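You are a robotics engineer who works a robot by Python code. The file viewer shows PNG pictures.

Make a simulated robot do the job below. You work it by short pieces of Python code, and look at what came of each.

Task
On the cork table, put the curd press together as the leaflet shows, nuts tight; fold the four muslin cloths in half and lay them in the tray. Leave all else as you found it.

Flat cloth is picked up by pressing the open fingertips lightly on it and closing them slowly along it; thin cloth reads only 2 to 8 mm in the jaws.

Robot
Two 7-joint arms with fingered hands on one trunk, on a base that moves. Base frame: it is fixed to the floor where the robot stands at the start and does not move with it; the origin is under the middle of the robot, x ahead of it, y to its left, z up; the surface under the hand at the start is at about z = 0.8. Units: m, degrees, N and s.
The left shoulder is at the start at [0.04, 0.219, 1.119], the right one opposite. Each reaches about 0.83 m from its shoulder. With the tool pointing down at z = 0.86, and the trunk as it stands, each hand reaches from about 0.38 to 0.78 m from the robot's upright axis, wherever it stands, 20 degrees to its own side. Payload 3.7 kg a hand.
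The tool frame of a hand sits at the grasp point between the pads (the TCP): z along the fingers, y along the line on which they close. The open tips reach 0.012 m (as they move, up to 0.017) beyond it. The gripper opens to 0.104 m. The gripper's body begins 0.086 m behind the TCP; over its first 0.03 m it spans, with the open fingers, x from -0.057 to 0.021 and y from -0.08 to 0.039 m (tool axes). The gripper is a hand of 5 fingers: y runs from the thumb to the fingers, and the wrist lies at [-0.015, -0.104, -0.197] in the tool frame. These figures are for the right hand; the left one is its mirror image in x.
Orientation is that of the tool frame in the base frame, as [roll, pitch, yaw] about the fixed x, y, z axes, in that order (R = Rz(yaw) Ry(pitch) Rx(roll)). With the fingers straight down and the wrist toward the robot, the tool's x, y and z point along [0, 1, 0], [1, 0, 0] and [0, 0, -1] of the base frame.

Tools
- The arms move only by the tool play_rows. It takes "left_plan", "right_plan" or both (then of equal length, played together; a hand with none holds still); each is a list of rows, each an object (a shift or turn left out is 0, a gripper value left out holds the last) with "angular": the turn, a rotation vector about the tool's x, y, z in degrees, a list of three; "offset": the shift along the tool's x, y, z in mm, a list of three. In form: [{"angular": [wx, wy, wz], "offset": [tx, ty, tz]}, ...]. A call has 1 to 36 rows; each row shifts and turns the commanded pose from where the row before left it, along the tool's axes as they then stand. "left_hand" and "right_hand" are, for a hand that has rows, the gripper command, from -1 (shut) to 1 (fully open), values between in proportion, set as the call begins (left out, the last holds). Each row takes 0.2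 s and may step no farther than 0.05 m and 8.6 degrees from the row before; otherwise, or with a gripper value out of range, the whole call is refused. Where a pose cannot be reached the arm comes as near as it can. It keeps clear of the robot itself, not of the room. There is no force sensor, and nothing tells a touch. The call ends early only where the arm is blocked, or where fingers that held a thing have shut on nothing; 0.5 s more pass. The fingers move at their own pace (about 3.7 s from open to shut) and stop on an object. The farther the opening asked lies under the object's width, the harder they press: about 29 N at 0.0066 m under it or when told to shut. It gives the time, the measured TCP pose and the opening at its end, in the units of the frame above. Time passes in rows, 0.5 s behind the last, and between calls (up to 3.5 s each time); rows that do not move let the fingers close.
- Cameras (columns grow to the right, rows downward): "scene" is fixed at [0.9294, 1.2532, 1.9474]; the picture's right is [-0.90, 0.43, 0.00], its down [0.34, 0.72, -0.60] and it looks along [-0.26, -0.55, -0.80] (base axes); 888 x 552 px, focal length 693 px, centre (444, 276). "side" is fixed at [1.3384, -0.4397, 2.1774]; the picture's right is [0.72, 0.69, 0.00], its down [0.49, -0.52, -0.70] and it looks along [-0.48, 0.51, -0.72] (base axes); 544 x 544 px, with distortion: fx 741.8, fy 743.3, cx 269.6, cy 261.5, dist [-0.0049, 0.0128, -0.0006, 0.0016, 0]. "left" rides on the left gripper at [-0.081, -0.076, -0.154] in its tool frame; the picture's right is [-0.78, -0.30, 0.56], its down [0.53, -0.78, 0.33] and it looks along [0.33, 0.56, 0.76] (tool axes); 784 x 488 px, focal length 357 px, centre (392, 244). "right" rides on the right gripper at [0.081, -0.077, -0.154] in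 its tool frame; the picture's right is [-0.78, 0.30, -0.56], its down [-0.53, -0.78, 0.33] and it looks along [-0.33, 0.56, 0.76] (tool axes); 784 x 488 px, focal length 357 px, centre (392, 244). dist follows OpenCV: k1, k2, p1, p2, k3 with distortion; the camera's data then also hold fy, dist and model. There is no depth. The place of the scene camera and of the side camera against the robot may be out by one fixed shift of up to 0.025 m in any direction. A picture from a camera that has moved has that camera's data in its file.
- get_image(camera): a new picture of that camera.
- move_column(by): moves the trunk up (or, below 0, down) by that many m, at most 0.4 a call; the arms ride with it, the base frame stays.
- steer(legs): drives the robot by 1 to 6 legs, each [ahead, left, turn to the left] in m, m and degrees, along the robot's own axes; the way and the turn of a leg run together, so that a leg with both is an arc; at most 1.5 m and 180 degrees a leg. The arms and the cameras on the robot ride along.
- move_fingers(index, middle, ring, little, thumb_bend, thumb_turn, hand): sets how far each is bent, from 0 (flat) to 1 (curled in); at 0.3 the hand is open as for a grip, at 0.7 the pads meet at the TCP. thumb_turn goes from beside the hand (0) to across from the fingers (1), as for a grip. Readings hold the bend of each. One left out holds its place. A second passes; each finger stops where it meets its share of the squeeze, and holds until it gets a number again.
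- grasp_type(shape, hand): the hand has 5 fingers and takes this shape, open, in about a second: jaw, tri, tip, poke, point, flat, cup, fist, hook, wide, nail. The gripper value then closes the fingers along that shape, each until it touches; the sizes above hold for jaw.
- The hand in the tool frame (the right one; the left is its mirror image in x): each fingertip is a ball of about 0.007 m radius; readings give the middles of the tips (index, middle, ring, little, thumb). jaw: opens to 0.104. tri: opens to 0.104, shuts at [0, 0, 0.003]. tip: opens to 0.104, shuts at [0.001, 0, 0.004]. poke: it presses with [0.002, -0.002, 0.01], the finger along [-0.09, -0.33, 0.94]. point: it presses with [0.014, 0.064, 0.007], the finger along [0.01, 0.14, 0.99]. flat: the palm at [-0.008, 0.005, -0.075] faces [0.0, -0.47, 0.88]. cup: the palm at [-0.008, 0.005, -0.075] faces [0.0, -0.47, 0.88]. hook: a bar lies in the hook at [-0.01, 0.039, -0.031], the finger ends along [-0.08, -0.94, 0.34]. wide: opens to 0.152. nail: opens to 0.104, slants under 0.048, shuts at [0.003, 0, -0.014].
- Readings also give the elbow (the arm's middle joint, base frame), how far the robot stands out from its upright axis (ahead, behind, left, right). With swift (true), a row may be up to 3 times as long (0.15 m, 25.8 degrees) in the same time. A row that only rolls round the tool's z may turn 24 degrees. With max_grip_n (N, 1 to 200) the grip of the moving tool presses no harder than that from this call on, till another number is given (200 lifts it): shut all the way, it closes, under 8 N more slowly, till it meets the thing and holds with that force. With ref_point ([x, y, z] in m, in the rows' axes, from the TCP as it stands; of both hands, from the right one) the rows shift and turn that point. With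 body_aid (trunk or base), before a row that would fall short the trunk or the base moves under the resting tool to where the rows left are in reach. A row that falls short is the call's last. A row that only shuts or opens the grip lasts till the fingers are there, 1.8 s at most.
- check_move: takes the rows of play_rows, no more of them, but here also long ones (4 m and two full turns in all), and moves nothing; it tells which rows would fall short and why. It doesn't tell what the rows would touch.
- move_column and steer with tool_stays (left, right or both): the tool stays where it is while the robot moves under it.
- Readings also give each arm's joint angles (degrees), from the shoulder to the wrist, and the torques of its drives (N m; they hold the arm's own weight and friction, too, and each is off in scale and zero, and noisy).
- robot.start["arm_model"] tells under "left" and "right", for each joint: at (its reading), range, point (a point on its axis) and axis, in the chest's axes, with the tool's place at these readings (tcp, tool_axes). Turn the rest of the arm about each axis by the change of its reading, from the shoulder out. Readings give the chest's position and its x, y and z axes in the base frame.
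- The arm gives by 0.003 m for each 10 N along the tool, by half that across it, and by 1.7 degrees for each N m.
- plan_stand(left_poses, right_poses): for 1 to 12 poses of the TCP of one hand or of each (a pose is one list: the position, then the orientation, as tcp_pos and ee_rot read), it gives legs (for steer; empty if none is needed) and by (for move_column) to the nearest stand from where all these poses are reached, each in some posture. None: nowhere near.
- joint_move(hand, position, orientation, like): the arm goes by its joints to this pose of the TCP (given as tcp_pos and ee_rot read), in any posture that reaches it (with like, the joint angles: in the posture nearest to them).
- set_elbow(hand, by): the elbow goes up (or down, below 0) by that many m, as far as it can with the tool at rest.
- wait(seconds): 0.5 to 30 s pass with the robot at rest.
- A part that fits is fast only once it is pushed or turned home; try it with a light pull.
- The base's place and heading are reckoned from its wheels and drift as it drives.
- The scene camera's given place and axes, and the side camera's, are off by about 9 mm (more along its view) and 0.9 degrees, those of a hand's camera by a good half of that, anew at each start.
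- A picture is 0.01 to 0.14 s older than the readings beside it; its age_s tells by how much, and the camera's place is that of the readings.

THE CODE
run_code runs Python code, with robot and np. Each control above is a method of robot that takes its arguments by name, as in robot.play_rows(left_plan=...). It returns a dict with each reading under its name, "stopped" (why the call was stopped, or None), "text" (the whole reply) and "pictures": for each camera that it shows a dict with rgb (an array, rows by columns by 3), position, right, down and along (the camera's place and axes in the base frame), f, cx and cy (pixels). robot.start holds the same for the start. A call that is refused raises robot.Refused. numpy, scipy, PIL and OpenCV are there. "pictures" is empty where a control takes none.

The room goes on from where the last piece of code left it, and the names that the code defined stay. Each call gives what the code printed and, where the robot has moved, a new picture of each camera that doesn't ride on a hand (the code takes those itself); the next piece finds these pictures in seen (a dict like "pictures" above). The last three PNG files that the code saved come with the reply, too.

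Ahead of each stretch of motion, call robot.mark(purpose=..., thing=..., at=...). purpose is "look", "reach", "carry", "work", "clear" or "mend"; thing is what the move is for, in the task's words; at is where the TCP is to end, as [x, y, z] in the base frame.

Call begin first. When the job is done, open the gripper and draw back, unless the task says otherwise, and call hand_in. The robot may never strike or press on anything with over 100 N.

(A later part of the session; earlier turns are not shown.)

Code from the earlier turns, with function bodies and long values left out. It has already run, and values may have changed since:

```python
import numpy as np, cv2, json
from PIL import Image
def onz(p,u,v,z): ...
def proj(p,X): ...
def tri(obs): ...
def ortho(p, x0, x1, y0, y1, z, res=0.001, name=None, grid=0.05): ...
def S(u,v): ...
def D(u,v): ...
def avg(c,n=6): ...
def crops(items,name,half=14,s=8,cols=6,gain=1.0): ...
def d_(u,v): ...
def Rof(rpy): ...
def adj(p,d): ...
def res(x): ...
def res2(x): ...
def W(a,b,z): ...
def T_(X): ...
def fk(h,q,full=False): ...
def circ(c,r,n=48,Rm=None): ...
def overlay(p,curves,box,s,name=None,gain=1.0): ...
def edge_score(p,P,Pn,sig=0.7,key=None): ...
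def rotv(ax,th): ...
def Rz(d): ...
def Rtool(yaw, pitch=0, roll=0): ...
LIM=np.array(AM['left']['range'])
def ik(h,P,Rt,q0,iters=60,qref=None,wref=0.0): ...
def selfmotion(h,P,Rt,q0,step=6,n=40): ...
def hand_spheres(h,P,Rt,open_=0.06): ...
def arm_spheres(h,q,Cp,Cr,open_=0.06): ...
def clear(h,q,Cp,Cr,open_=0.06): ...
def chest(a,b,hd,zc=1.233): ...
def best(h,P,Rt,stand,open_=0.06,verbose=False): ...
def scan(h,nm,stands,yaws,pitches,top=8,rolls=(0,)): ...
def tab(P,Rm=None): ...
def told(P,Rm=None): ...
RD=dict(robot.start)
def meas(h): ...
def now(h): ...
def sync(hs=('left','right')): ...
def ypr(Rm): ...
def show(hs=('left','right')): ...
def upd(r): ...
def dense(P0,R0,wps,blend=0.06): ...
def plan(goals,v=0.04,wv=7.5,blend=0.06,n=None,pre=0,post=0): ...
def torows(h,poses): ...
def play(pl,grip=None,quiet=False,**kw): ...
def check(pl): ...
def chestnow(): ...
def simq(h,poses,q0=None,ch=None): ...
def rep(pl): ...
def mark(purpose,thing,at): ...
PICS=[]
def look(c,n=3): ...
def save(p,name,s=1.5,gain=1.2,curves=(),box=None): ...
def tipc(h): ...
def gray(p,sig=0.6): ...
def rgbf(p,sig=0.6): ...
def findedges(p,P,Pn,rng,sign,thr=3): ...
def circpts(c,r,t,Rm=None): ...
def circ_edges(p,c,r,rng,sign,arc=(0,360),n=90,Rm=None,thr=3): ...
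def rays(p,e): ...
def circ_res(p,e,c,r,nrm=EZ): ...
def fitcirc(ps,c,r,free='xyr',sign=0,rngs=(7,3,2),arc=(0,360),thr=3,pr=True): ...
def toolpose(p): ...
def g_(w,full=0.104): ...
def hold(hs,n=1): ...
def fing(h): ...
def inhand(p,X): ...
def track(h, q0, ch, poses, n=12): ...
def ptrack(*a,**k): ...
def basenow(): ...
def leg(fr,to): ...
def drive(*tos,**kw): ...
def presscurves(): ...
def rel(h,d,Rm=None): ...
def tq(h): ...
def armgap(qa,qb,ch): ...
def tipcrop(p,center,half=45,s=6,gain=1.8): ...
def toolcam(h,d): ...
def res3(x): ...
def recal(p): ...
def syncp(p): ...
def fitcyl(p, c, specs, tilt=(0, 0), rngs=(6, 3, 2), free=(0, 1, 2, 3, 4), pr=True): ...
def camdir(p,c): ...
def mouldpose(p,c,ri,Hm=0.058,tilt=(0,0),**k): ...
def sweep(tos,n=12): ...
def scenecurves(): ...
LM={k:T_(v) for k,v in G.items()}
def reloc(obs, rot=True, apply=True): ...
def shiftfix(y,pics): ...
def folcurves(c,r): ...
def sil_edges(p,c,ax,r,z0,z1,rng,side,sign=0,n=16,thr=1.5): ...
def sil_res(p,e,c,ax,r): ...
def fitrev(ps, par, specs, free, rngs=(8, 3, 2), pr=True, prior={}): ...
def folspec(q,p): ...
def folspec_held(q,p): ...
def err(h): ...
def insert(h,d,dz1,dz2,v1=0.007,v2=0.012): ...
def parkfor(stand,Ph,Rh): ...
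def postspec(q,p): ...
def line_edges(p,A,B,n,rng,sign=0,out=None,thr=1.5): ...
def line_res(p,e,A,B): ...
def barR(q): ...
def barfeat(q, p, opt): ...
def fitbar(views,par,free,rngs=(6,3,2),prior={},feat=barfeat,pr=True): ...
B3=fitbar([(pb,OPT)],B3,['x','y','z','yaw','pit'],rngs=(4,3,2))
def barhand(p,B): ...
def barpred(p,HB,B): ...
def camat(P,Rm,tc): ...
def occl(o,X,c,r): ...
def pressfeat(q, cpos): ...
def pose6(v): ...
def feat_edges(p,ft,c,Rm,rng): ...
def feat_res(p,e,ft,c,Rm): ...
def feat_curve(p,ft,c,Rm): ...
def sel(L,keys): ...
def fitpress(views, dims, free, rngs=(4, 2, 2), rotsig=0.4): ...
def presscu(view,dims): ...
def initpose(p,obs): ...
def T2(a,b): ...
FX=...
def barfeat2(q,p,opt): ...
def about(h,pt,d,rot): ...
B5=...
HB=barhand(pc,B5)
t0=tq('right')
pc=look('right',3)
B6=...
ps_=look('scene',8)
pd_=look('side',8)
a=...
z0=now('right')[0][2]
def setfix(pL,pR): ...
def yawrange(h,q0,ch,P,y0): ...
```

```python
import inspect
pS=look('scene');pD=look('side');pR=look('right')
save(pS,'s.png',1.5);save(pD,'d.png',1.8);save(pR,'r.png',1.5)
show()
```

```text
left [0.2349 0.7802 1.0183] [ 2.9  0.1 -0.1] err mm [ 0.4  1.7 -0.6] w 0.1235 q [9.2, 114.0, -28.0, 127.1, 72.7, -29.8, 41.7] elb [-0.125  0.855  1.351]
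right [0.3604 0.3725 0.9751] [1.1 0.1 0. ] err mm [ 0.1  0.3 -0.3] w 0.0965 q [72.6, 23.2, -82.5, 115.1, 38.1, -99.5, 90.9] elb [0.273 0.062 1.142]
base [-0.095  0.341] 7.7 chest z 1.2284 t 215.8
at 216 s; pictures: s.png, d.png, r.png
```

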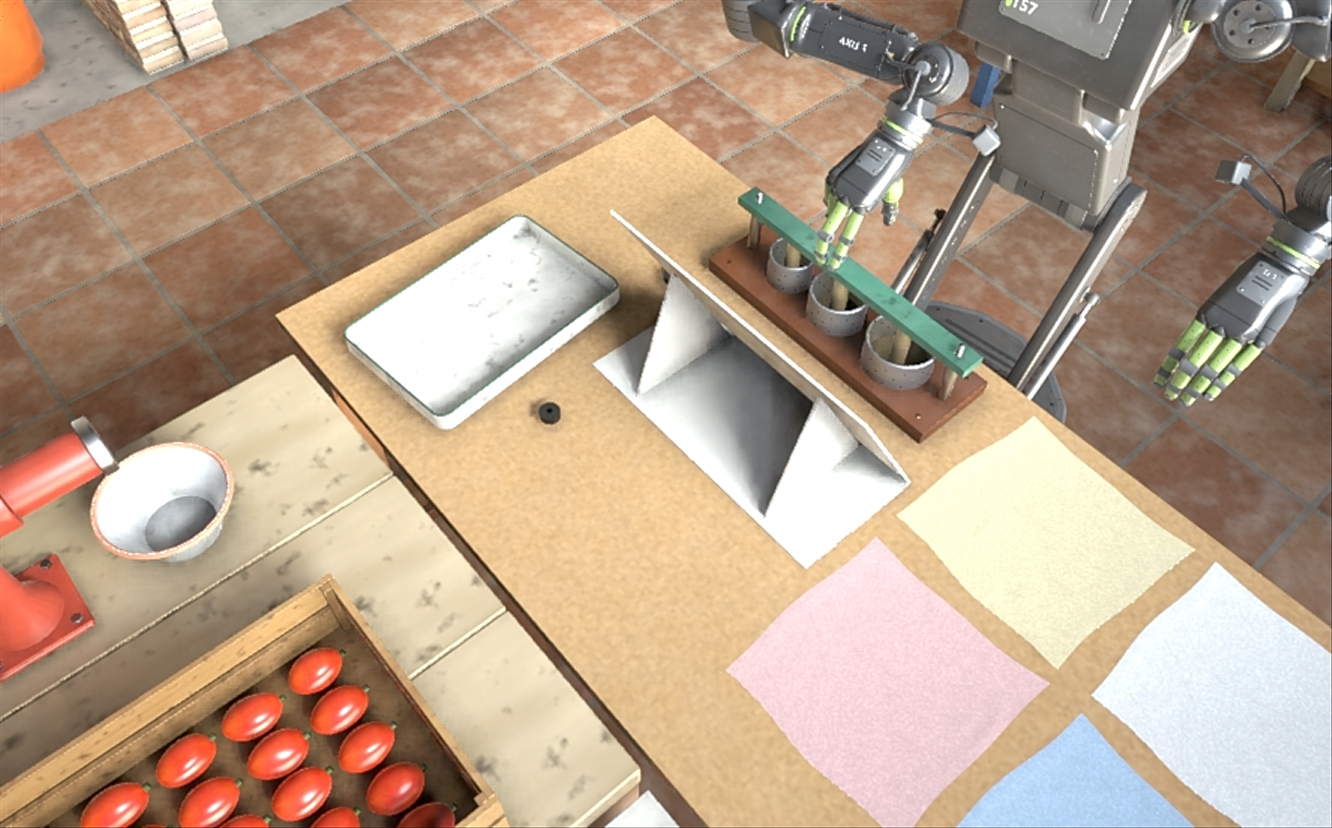

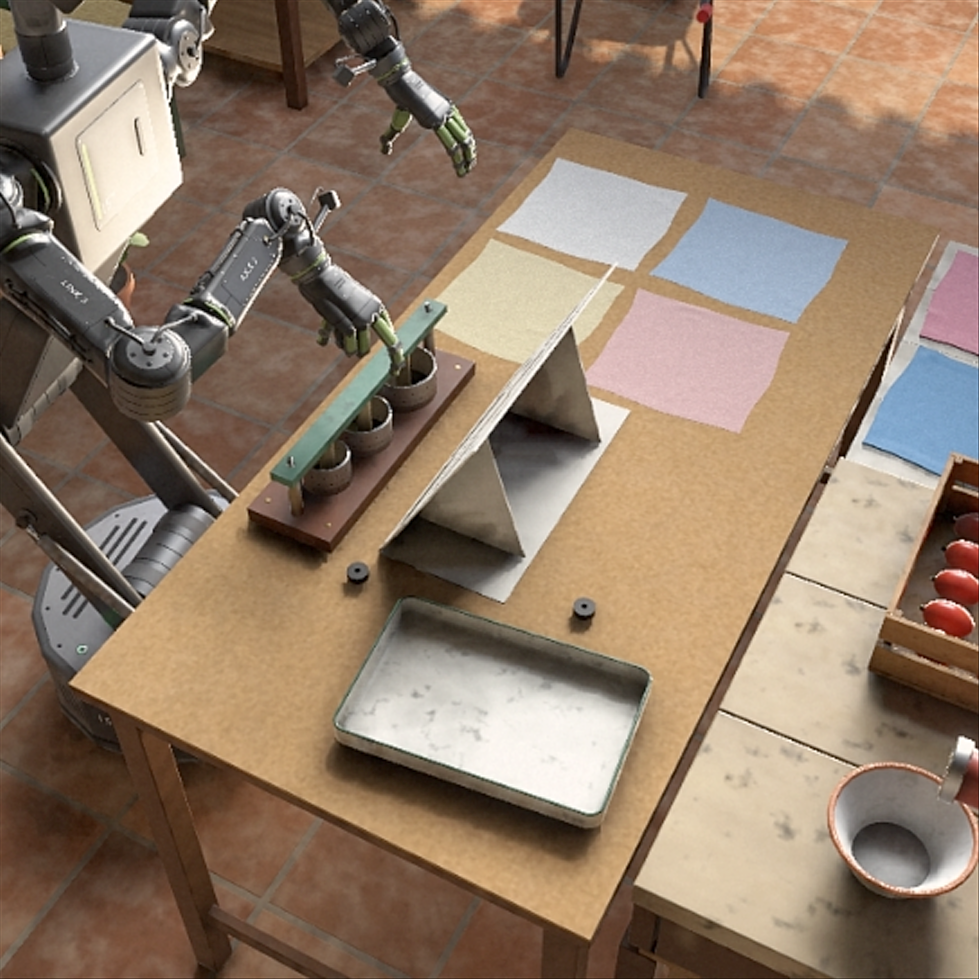

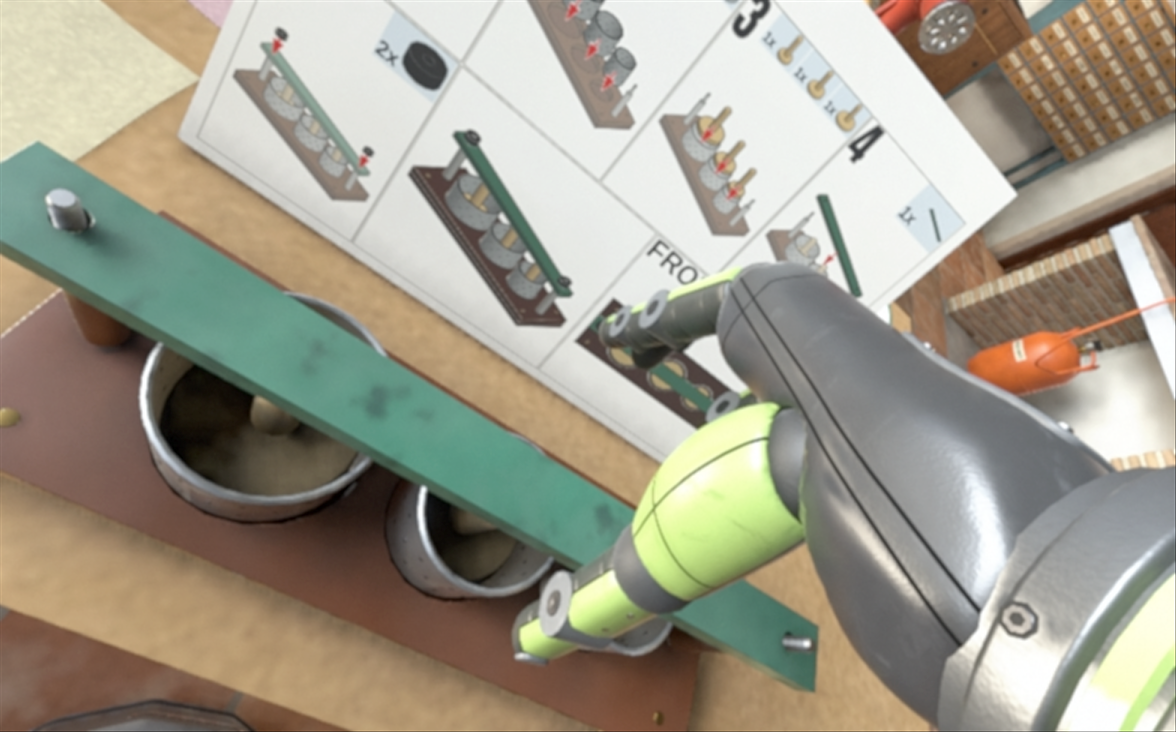

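```python
sync(['left'])
N1=LM['nut1'].copy(); R1=Rtool(3)
P_h=np.array([N1[0],N1[1],0.865])-R1@np.array([-0.002,0,0])
pl=plan({'right':[((0.45,0.16,0.985),R1),(P_h+[0,0,0.06],R1),(P_h,R1)]},blend=0.05)
rep(pl)
print(np.array([tab(p)[0:3] for p,r in pl['right']]).round(3))
mark('reach','nut',P_h)
play(pl,grip={'right':g_(0.052)})
pR=look('right'); syncp(pR)
save(pR,'r.png',1.5,curves=[circ(N1,0.015)])
fing('right')
```

```text
right 11 rows; max ik err 0.0002 min leaflet clr 0.025 q end [ 62.  53. -82.  97.  38. -56.  63.] elbow end [ 0.19 -0.08  1.13] min margin 17
every row is in reach
right fingertips at the last pose, as now bent (base frame): [[0.476, 0.295, 0.861], [0.484, 0.278, 0.86], [0.427, 0.242, 0.919], [0.43, 0.23, 0.925], [0.369, 0.248, 0.862]]
[[0.365 0.361 0.976]
 [0.375 0.336 0.977]
 [0.39  0.301 0.979]
 [0.405 0.267 0.98 ]
 [0.42  0.232 0.982]
 [0.435 0.197 0.983]
 [0.454 0.167 0.97 ]
 [0.471 0.154 0.94 ]
 [0.482 0.151 0.904]
 [0.482 0.151 0.877]
 [0.482 0.151 0.865]]
right [0.4814 0.1508 0.8645] [ 2.9 -0.2  0. ] err mm [-0.9 -0.1 -0.5] w 0.0515 q [61.6, 52.9, -82.0, 96.9, 37.9, -56.5, 63.2] elb [ 0.189 -0.085  1.133]
base [-0.095  0.341] 7.7 chest z 1.2284 t 218.9
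0.0515 [0.5, 0.5, 0.95, 0.96, 0.5, 1.0] [[0.0091, 0.0327, 0.0036], [-0.0097, 0.0331, 0.0043], [-0.0245, -0.0065, -0.055], [-0.0356, -0.0078, -0.0625], [-0.0001, -0.0346, 0.0036]]
at 219 s; pictures: scene, side, r.png
```

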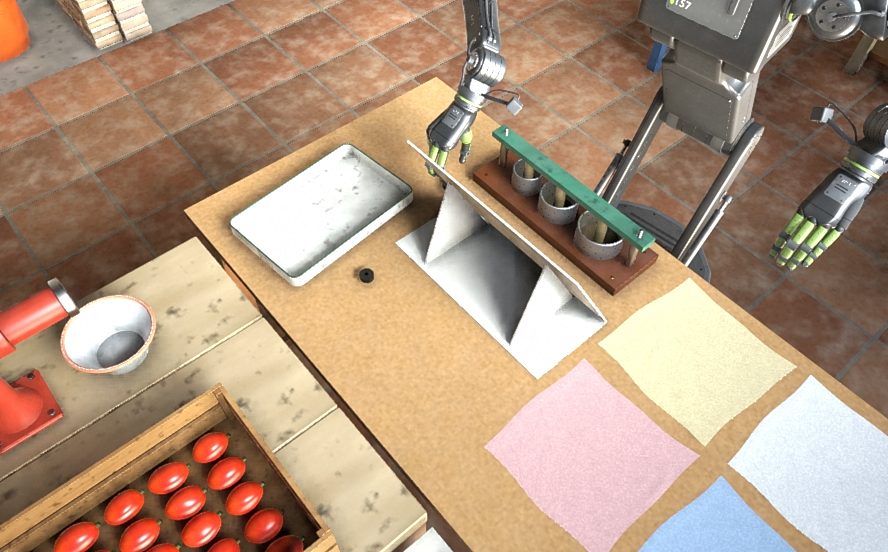

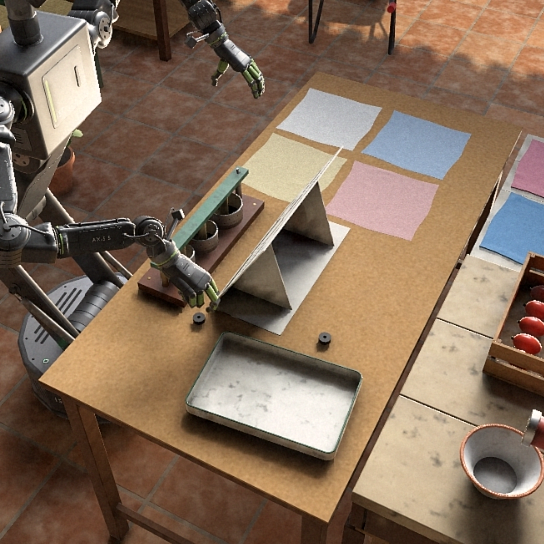

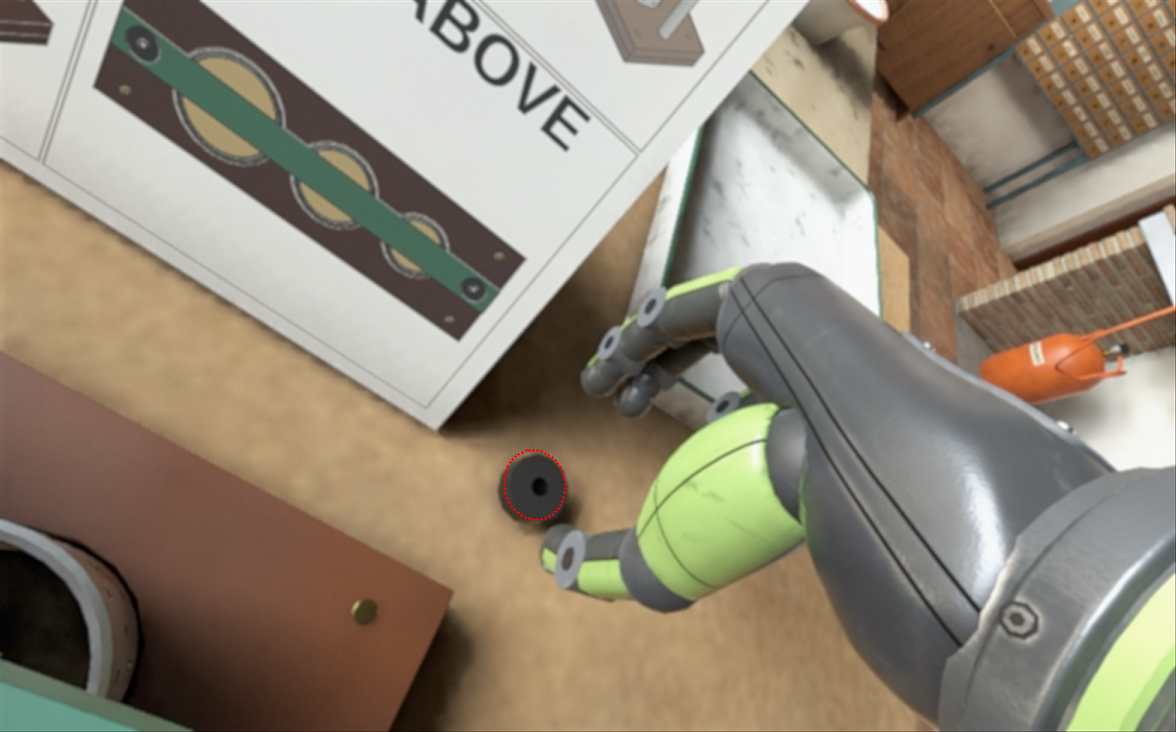

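```python
pR=look('right',8)
Image.fromarray(tipcrop(pR,(358,325),35,12,3.0)).save('c.png')
x=fitcirc(pR,N1+[0,-0.0015,0],0.004,free='xyr',rngs=(3,2),thr=0.5)
x2=fitcirc(pR,N1+[0,-0.001,0],0.015,free='xyr',rngs=(3,2),arc=(180,360))
print(onz(pR,359.5,324.3,0.814))
```

```text
fit [0.4824 0.1466 0.8144 0.0037] n 90 inl 90 med 0.04
  fit [0.4821 0.1463 0.8144 0.0142] n 89 inl 84 med 0.14
[0.48251443 0.14653858 0.814     ]
at 219 s; pictures: c.png
```

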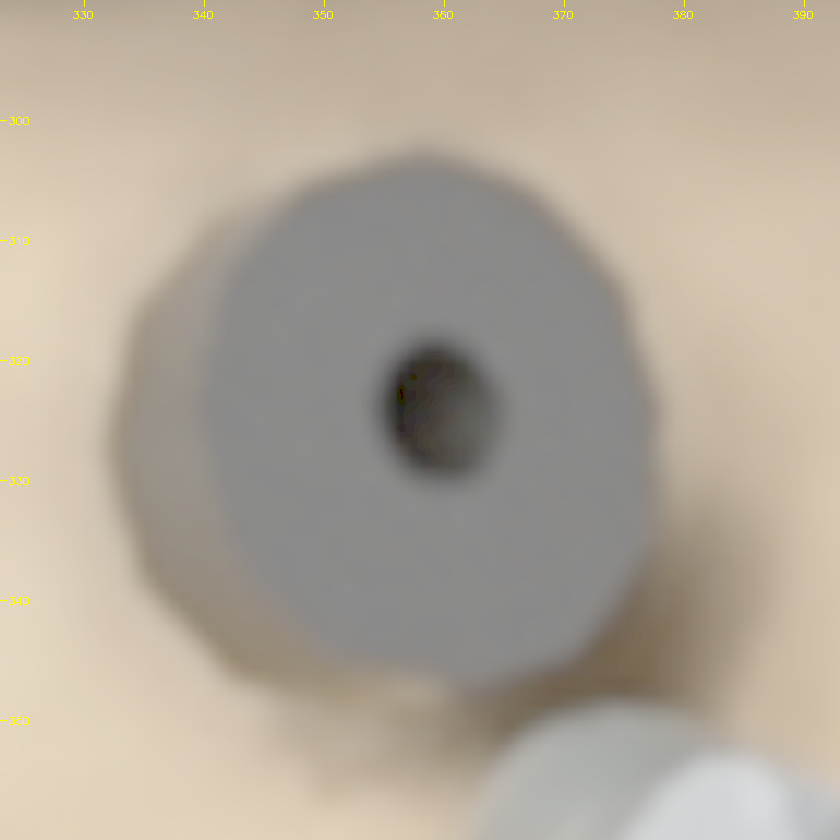

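```python
xb=fitcirc(pR,[0.4824,0.1466,0.800],0.0142,free='z',rngs=(3,2),arc=(70,150),sign=0,thr=1.5)
N1m=np.array([0.4824,0.1468,0.8144])
Pg=np.array([N1m[0],N1m[1],0.8127])-R1@np.array([-0.0012,-0.0006,0])
mark('reach','nut',Pg)
play(plan({'right':[(Pg+[0,0,0.02],R1),(Pg,R1)]},v=0.022,blend=0.01),grip={'right':g_(0.046)})
play(hold('right',3),grip={'right':g_(0.022)},max_grip_n=12)
fing('right')
pR2=look('right',6)
Image.fromarray(tipcrop(pR2,(385,300),70,6,2.2)).save('c.png')
```

```text
fit [0.4824 0.1466 0.8025 0.0142] n 90 inl 90 med 0.1
right [0.483  0.1482 0.8124] [ 3.  -0.3 -0.1] err mm [ 0.   0.2 -0.3] w 0.0461 q [56.3, 49.9, -82.6, 90.4, 32.9, -50.6, 64.8] elb [ 0.189 -0.073  1.11 ]
base [-0.095  0.341] 7.7 chest z 1.2284 t 220.0
right [0.4836 0.1485 0.8127] [ 3.  -0.2 -0.1] err mm [0.7 0.5 0. ] w 0.0263 q [56.3, 49.8, -82.5, 90.3, 33.0, -50.6, 64.7] elb [ 0.188 -0.073  1.109]
base [-0.095  0.341] 7.7 chest z 1.2284 t 222.1
0.0263 [0.61, 0.61, 1.0, 1.0, 0.61, 1.0] [[0.0096, 0.0192, 0.0032], [-0.0092, 0.0196, 0.003], [-0.0249, -0.0046, -0.0651], [-0.0372, -0.0062, -0.0708], [-0.0002, -0.0178, 0.0024]]
at 222 s; pictures: scene, side, c.png
```

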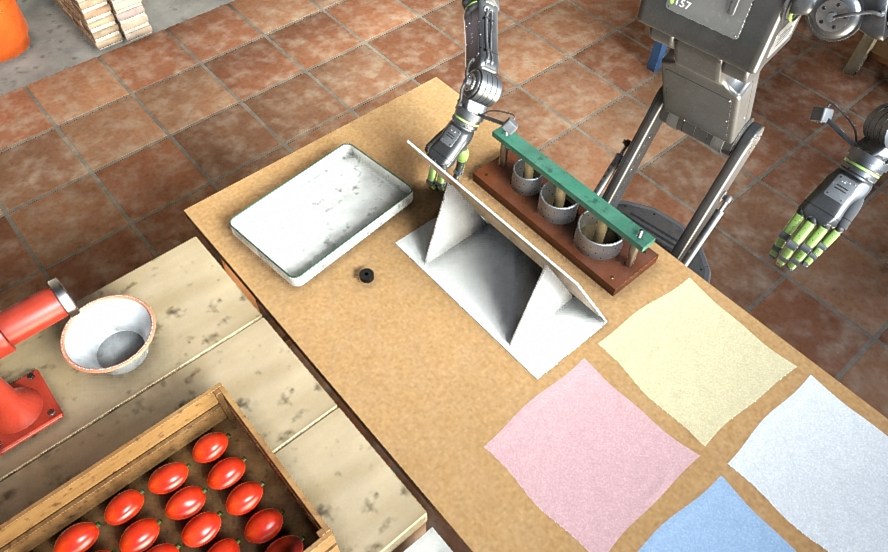

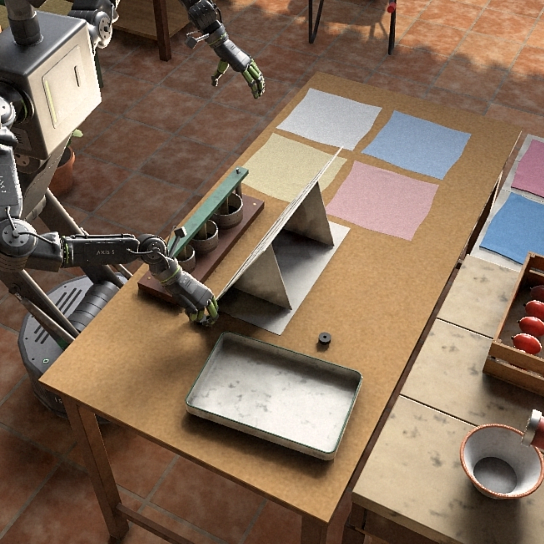

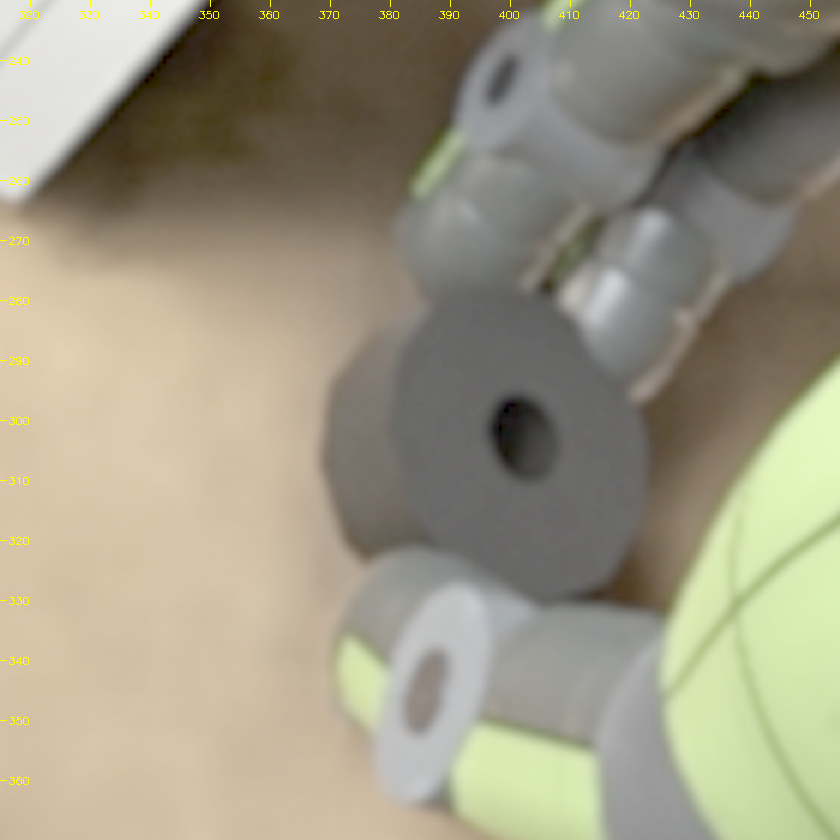

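```python
def nutspec(q,p):
    az=np.degrees(np.arctan2(*(p['position']-[q['x'],q['y'],q['z']])[1::-1]))
    return [('c',0,q['rh'],1,(0,360)),('c',0,q['r'],0,(az+120,az+210)),('c',-q['h'],q['r'],1,(az-35,az+25))]
x=fitcirc(pR2,[0.483,0.147,0.8144],0.0037,free='xyr',rngs=(5,3,2),thr=0.5,sign=1)
print(inhand(pR2,x[:3]))
xa=fitcirc(pR,[0.4824,0.1466,0.8144],0.0037,free='xy',rngs=(3,2),thr=0.5,sign=1)
print(tri([(pR,*proj(pR,xa[:3])[0]),(pR2,*proj(pR2,x[:3])[0])]))
PIN_R=np.array([0.36,0.193,0.9315])
q0=RD['right_joint angles']; ch=chestnow()
ptrack('right',q0,ch,[((0.483,0.148,0.92),Rtool(15)),((0.42,0.17,0.985),Rtool(80)),((0.36,0.193,0.985),Rtool(150)),((0.36,0.193,0.935),Rtool(150))]+[((0.36,0.193,0.935),Rtool(y)) for y in (120,90,60,30,0,-30)])
```

```text
fit [0.486  0.1477 0.8144 0.0038] n 90 inl 90 med 0.07
[-0.00089735  0.0023913  -0.00168226]
  fit [0.4824 0.1466 0.8144 0.0037] n 90 inl 90 med 0.05
(array([0.4781422 , 0.15286933, 0.82665408]), [0.0015, 0.0015])
    q [ 68.  57. -81.  99.  51. -53.  45.] err 0.0 margin 45 j 4 clr 0.021 elb [ 0.18 -0.1   1.16]
    q [ 74.  60. -77.  93. 108. -62. -46.] err 0.0 margin 44 j 4 clr 0.019 elb [ 0.18 -0.11  1.18]
    q [  77.   43.  -78.   83.  116. -100. -100.] err 0.0 margin 15 j 6 clr 0.109 elb [ 0.24 -0.04  1.18]
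    q [  72.   43.  -80.   80.  113.  -96. -104.] err 0.0 margin 15 j 6 clr 0.123 elb [ 0.24 -0.04  1.16]
    q [ 69.  52. -77.  90. 114. -78. -81.] err 0.0 margin 20 j 6 clr 0.125 elb [ 0.2  -0.08  1.16]
    q [ 67.  61. -78. 103. 105. -58. -51.] err 0.0 margin 39 j 6 clr 0.135 elb [ 0.17 -0.12  1.17]
    q [ 67.  67. -82. 116.  79. -46.  -5.] err 0.0 margin 28 j 4 clr 0.114 elb [ 0.15 -0.14  1.18]
    q [ 63.  66. -79. 125.  47. -57.  46.] err 0.0 margin 19 j 4 clr 0.106 elb [ 0.15 -0.13  1.16]
    q [ 60.  57. -78. 129.  33. -83.  80.] err 0.0 margin 15 j 4 clr 0.106 elb [ 0.17 -0.1   1.14]
    q [  59.   46.  -75.  125.   32. -108.  105.] err 0.0 margin 7 j 6 clr 0.111 elb [ 0.21 -0.06  1.11]
at 222 s; pictures: none, as the robot has not moved
```

```python
NUT=inhand(pR2,x[:3]).copy()
Y0=140; Rn=Rtool(Y0)
Ph=np.array([PIN_R[0],PIN_R[1],0.972])-Rn@np.r_[NUT[:2],0]
pl=plan({'right':[((0.483,0.146,0.87),R1),((0.465,0.14,0.94),Rtool(25)),((0.41,0.16,0.99),Rtool(80)),(Ph+[0,0,0.015],Rtool(Y0-6)),(Ph,Rn)]},blend=0.03,wv=7.8,v=0.035)
rep(pl)
mark('carry','nut',Ph)
play(pl); fing('right')
pA=look('right',6); syncp(pA)
save(pA,'r.png',1.5,curves=presscurves())
Image.fromarray(tipcrop(pA,(385,310),70,6,2.0)).save('c.png')
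```

```text
right 22 rows; max ik err 0.0002 min leaflet clr 0.026 q end [ 75.  47. -78.  85. 117. -93. -94.] elbow end [ 0.23 -0.06  1.17] min margin 22
every row is in reach
right fingertips at the last pose, as now bent (base frame): [[0.278, 0.272, 0.968], [0.284, 0.289, 0.968], [0.313, 0.293, 1.036], [0.319, 0.304, 1.042], [0.315, 0.265, 0.969]]
right [0.3617 0.1906 0.9715] [ 1.401e+02 -1.000e-01 -1.000e-01] err mm [ 0.4 -0.2 -0.5] w 0.0248 q [74.1, 46.9, -76.6, 84.9, 115.8, -93.8, -94.4] elb [ 0.226 -0.057  1.171]
base [-0.095  0.341] 7.7 chest z 1.2293 t 227.0
0.0248 [0.61, 0.61, 1.0, 1.0, 0.62, 1.0] [[0.0096, 0.0192, 0.0032], [-0.0092, 0.0196, 0.003], [-0.0249, -0.003, -0.067], [-0.0366, -0.0045, -0.0702], [0.0001, -0.0181, 0.0026]]
at 227 s; pictures: scene, side, r.png, c.png
```

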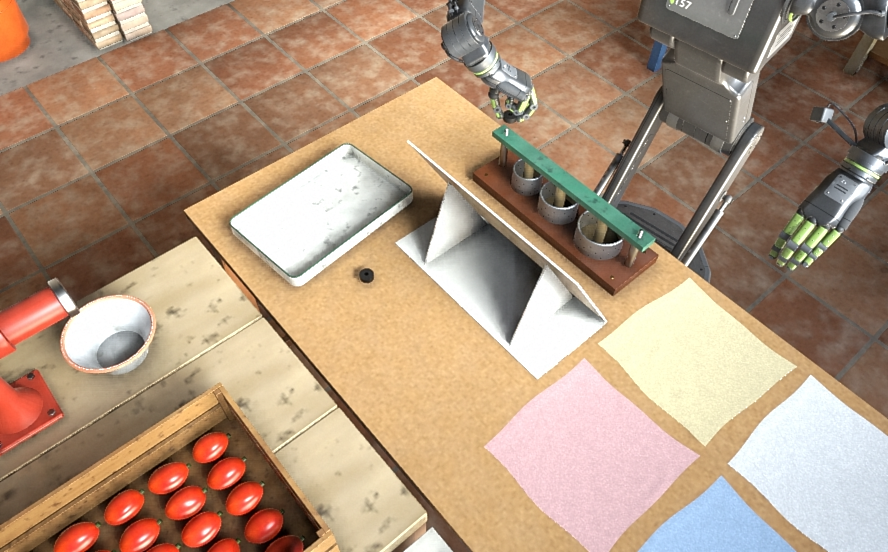

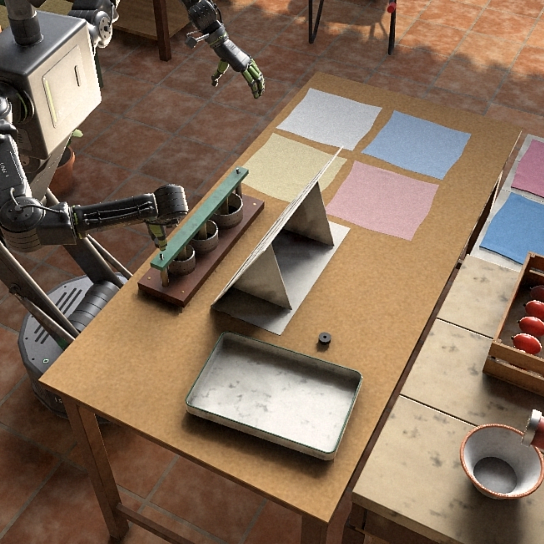

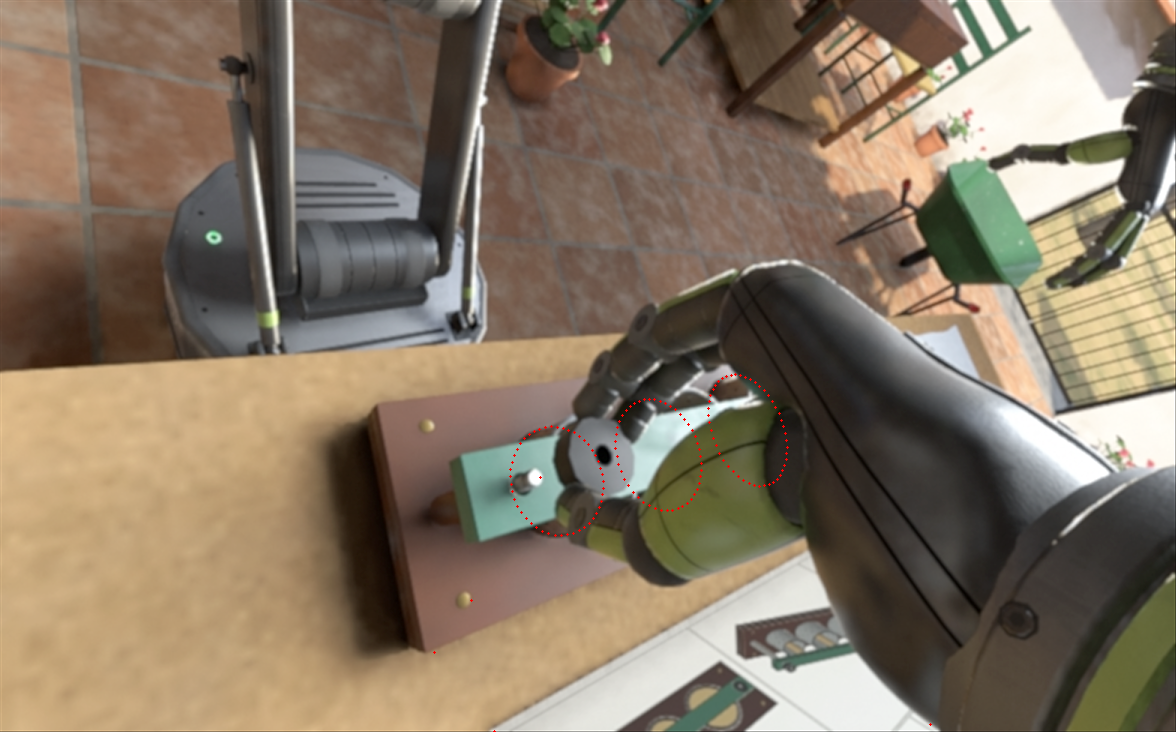

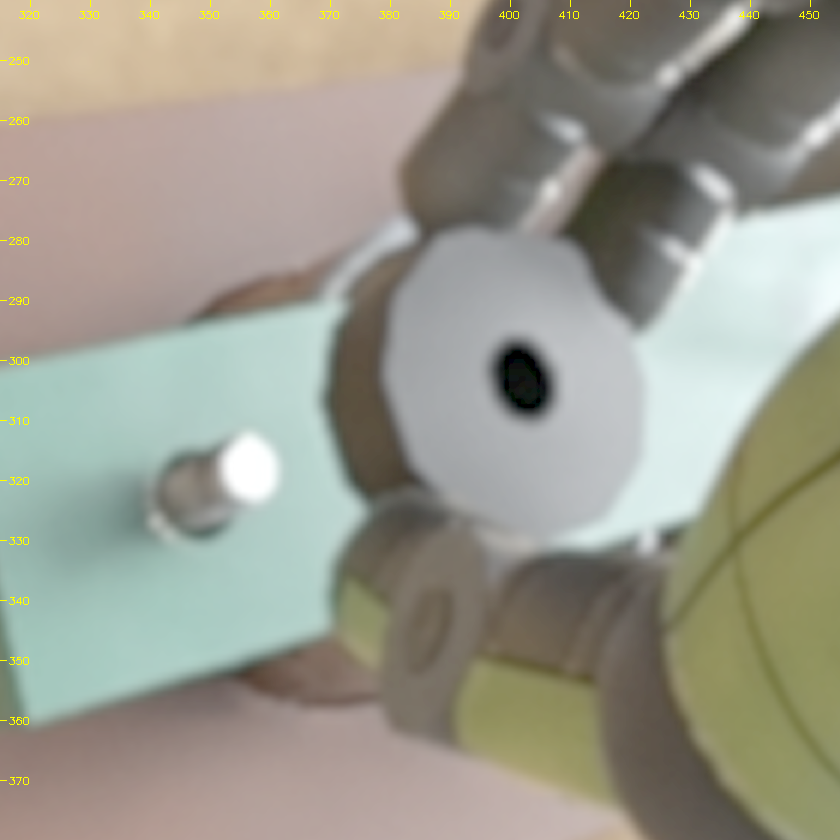

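```python
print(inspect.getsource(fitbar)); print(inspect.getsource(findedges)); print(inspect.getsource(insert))
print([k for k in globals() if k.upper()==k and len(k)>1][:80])
xn=fitcirc(pA,[0.36,0.193,0.9732],0.0037,free='xyr',rngs=(4,2),sign=1); print(inhand(pA,xn[:3]))
xp=fitcirc(pA,onz(pA,356.5,317.8,0.9315),0.0035,free='xyr',rngs=(2,2),sign=-1)
def lineedge(p,A,B,nrm,rng=4,sign=0,n=30):
    P=np.linspace(A,B,n); e,ok=findedges(p,P,P+np.array(nrm)*0.001,rng,sign,2); return e[ok]
for z in (0.917,):
    for nm,A,B in [('near',(0.3425,0.172,z),(0.3425,0.205,z)),('far',(0.3775,0.172,z),(0.3775,0.205,z))]:
        e=lineedge(pA,A,B,(1,0,0)); X=np.array([onz(pA,u,v,z) for u,v in e]); print(nm,np.median(X[:,0]).round(5),X[:,0].std().round(5),len(X),np.polyfit(X[:,1],X[:,0],1).round(4))
print(onz(pA,284.5,283.7,0.8255),onz(pA,309.5,399.8,0.8255))
```

```text
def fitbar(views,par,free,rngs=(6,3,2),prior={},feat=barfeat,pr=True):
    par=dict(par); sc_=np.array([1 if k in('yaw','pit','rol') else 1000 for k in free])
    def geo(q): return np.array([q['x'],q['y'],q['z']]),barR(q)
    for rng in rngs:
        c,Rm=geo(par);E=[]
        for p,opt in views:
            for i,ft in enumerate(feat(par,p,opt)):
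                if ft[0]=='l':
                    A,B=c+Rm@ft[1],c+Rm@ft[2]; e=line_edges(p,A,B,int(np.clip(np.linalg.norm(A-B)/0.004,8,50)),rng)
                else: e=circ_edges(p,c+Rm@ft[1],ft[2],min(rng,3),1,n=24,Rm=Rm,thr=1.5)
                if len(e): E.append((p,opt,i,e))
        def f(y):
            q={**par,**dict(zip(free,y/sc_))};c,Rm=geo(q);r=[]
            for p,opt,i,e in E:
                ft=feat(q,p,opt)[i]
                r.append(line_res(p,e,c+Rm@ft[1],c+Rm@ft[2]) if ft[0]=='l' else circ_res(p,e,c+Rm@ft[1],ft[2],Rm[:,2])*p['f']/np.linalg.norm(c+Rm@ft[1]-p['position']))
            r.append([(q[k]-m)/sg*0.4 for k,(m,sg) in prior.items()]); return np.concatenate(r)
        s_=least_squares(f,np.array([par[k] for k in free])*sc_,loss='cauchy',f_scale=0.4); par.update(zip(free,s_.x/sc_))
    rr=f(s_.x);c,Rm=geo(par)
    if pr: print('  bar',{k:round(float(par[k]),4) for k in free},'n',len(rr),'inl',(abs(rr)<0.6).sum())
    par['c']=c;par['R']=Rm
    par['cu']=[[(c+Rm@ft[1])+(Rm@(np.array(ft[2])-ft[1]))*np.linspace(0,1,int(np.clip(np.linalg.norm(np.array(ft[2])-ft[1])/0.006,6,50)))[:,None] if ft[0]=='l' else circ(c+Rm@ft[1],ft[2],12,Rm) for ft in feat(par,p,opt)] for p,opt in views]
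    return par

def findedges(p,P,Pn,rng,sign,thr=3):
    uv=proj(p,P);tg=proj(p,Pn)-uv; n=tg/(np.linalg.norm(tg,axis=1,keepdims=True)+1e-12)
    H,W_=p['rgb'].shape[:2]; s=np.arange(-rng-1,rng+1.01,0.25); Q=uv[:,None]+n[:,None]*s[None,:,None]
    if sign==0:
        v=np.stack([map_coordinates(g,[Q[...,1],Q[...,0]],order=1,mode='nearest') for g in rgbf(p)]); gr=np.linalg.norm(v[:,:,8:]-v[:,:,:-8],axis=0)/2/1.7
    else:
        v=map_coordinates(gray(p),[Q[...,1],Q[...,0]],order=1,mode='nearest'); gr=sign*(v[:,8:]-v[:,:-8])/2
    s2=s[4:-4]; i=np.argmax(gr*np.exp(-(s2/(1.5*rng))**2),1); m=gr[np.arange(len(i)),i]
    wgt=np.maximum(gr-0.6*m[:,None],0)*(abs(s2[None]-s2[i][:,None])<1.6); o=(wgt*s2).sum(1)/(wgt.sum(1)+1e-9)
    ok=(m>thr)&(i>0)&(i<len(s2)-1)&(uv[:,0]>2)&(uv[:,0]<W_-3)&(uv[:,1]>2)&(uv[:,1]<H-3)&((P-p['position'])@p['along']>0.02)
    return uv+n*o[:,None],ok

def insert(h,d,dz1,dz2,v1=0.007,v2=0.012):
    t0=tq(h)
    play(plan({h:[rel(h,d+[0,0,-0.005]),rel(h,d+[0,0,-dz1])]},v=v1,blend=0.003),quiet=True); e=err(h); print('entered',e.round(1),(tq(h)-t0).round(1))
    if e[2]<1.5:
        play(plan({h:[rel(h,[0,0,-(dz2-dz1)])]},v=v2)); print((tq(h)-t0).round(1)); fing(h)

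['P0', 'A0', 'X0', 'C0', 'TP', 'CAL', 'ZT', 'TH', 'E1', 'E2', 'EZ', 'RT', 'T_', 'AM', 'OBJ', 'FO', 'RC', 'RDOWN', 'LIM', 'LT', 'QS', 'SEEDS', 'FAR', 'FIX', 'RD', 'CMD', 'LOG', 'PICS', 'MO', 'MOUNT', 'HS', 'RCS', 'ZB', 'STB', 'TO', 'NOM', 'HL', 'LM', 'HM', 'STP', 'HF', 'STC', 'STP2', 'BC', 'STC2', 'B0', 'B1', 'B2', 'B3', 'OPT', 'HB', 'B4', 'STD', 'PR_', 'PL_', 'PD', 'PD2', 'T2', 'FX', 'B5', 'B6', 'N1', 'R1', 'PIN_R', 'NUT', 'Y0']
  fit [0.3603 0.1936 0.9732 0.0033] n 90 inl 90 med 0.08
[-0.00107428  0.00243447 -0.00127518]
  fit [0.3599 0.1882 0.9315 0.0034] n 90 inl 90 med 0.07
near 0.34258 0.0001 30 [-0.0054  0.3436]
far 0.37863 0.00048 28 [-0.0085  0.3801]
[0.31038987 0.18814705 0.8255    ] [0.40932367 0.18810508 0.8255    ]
at 227 s; pictures: none, as the robot has not moved
```

```python
pS=look('scene',12);pD=look('side',12)
uS=proj(pS,[0.36,0.193,0.95])[0];uD=proj(pD,[0.36,0.193,0.95])[0]
Image.fromarray(np.hstack([tipcrop(pS,uS.round().astype(int),26,14,1.4),tipcrop(pD,uD.round().astype(int),26,14,1.8)])).save('c.png')
for X in ([0.36,0.193,0.9315],[0.3603,0.1936,0.9732],[0.3603,0.1936,0.961]): print(proj(pS,X).round(1),proj(pD,X).round(1))
print(tipc('right').round(4)); print(proj(pS,tipc('right')).round(1),proj(pD,tipc('right')).round(1))
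print({k:(round(v,4) if isinstance(v,float) else None) for k,v in B6.items()})
```

```text
[[507.1 128.7]] [[161.2 253.6]]
[[509.  113.6]] [[159.7 240.9]]
[[508.5 118.1]] [[160.2 244.6]]
[[0.3408 0.1955 0.9682]
 [0.3525 0.2102 0.9685]
 [0.3797 0.2078 1.0385]
 [0.3884 0.2158 1.0418]
 [0.3755 0.1789 0.9689]]
[[516.1 112. ]
 [517.  117.9]
 [509.9  95.6]
 [509.7  98.2]
 [498.7 114.6]] [[153.4 239.2]
 [161.  236.9]
 [167.2 219.2]
 [172.2 217.3]
 [161.8 248.2]]
{'x': np.float64(0.3652), 'y': np.float64(0.5465), 'z': np.float64(0.9191), 'yaw': np.float64(0.8283), 'pit': np.float64(0.3349), 'rol': np.float64(0.2134), 'W': np.float64(0.035), 'e': np.float64(0.0234), 't': np.float64(0.0131), 'rh': np.float64(0.0048), 'c': None, 'R': None, 'cu': None}
at 227 s; pictures: c.png
```

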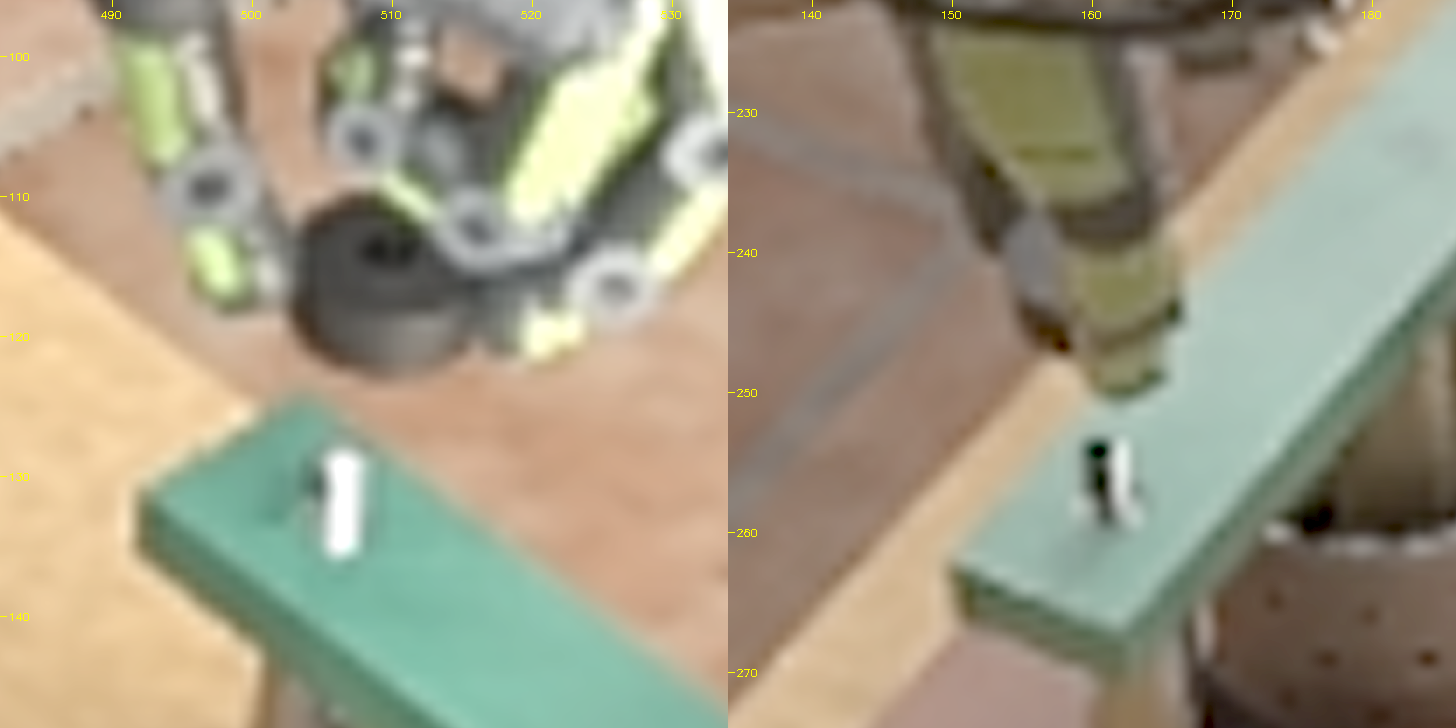

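```python
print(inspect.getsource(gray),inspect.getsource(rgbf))
def lin(p,g=2.2):
    q={k:v for k,v in p.items() if k in('position','right','down','along','f','cx','cy','fy','dist','model','cam','rd','fix')}
    q['rgb']=(np.asarray(p['rgb'],np.float32)/255)**g*255; return q
for g in (1,1.6,2.2):
    a_=lin(pA,g); b_=lin(pR2,g)
    xn=fitcirc(a_,[0.3603,0.1936,0.9732],0.0037,free='xyr',rngs=(2,2),sign=1,thr=0.05)
    _=fitcirc(b_,[0.486,0.1477,0.8144],0.0037,free='xyr',rngs=(2,2),sign=1,thr=0.05)
    z=0.917;o=[]
    for nm,A,B in [('near',(0.3425,0.172,z),(0.3425,0.205,z)),('far',(0.3785,0.172,z),(0.3785,0.205,z))]:
        e=lineedge(a_,A,B,(1,0,0),3); X=np.array([onz(pA,u,v,z) for u,v in e]); o.append(np.median(X[:,0]))
    print(g,o,o[1]-o[0])
# screws seen in earlier pictures
print([ (p['id'],p['cam'],toolpose(p)[0].round(3).tolist(),ypr(toolpose(p)[1])[0].round()) for p in PICS if p['cam']=='right'][-30:])
```

```text
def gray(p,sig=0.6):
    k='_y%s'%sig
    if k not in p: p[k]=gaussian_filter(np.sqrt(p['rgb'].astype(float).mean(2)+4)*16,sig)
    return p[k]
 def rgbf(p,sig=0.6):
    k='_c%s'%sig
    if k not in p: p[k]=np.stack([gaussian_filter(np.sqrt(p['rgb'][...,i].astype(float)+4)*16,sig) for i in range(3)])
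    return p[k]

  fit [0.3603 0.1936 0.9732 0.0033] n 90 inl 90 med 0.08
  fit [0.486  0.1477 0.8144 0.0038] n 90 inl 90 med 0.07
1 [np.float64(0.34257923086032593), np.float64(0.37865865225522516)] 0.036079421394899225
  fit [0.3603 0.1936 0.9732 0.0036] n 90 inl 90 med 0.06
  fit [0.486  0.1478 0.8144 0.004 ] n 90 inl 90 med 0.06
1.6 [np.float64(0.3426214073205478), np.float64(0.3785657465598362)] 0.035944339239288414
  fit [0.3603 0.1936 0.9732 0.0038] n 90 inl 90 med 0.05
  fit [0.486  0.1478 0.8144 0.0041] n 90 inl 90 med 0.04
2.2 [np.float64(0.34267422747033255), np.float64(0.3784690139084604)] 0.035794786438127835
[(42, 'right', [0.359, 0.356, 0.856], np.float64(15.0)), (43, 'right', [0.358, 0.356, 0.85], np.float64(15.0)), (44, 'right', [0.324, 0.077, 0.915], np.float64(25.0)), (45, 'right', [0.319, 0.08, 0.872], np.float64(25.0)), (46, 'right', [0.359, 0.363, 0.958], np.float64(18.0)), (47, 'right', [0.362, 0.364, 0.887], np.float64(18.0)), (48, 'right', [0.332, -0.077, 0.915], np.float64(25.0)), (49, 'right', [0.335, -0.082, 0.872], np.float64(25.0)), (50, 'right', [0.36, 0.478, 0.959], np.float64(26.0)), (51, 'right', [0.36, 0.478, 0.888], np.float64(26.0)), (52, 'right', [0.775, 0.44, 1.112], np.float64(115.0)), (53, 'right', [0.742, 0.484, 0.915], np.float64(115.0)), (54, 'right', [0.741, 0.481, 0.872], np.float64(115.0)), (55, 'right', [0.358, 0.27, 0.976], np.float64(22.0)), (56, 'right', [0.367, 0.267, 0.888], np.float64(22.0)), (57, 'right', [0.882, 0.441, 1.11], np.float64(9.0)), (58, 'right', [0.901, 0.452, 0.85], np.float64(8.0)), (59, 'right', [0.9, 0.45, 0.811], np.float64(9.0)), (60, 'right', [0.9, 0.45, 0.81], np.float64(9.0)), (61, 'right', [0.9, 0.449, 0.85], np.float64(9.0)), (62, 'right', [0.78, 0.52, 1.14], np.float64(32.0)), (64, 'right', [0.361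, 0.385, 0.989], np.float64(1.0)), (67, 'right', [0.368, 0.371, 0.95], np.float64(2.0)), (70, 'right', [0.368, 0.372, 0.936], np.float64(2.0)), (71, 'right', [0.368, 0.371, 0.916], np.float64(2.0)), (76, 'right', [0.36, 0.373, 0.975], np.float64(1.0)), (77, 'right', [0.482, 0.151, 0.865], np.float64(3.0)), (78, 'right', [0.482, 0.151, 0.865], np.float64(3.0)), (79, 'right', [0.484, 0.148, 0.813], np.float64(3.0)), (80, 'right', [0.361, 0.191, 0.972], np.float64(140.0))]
at 227 s; pictures: none, as the robot has not moved
```

```python
d=np.array([-0.0003,-0.0052,0])
P1,_=rel('right',d+[0,0,-0.032])
mark('carry','nut',P1)
t0=tq('right')
play(plan({'right':[rel('right',d+[0,0,-0.012]),rel('right',d+[0,0,-0.032])]},v=0.007,blend=0.006))
print(err('right').round(1),(tq('right')-t0).round(1)); fing('right')
pB=look('right',6)
xn2=fitcirc(pB,toolpose(pB)[0]+toolpose(pB)[1]@NUT,0.0035,free='xyr',rngs=(4,2),sign=1); print(inhand(pB,xn2[:3]))
pS=look('scene',8);pD=look('side',8)
Image.fromarray(tipcrop(pB,(385,310),70,6,2.0)).save('c.png')
Image.fromarray(np.hstack([tipcrop(pS,uS.round().astype(int),26,14,1.4),tipcrop(pD,uD.round().astype(int),26,14,1.8)])).save('c2.png')
```

```text
right [0.3615 0.1856 0.9391] [ 1.4e+02 -1.0e-01 -1.0e-01] err mm [ 0.3 -0.4 -0.8] w 0.0248 q [71.7, 46.9, -78.8, 83.4, 114.5, -90.9, -97.7] elb [ 0.223 -0.057  1.161]
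base [-0.095  0.341] 7.7 chest z 1.229 t 228.7
[ 0.3 -0.4 -0.8] [-0.3  0.2 -0.2  0.1 -0.1 -0.1 -0. ]
0.0248 [0.61, 0.61, 1.0, 1.0, 0.62, 1.0] [[0.0096, 0.0192, 0.0032], [-0.0092, 0.0196, 0.003], [-0.0249, -0.003, -0.067], [-0.0366, -0.0045, -0.0702], [0.0001, -0.0181, 0.0026]]
  fit [0.3602 0.1885 0.941  0.0033] n 90 inl 90 med 0.1
[-0.00077897  0.00223598 -0.00168272]
at 229 s; pictures: scene, side, c.png, c2.png
```

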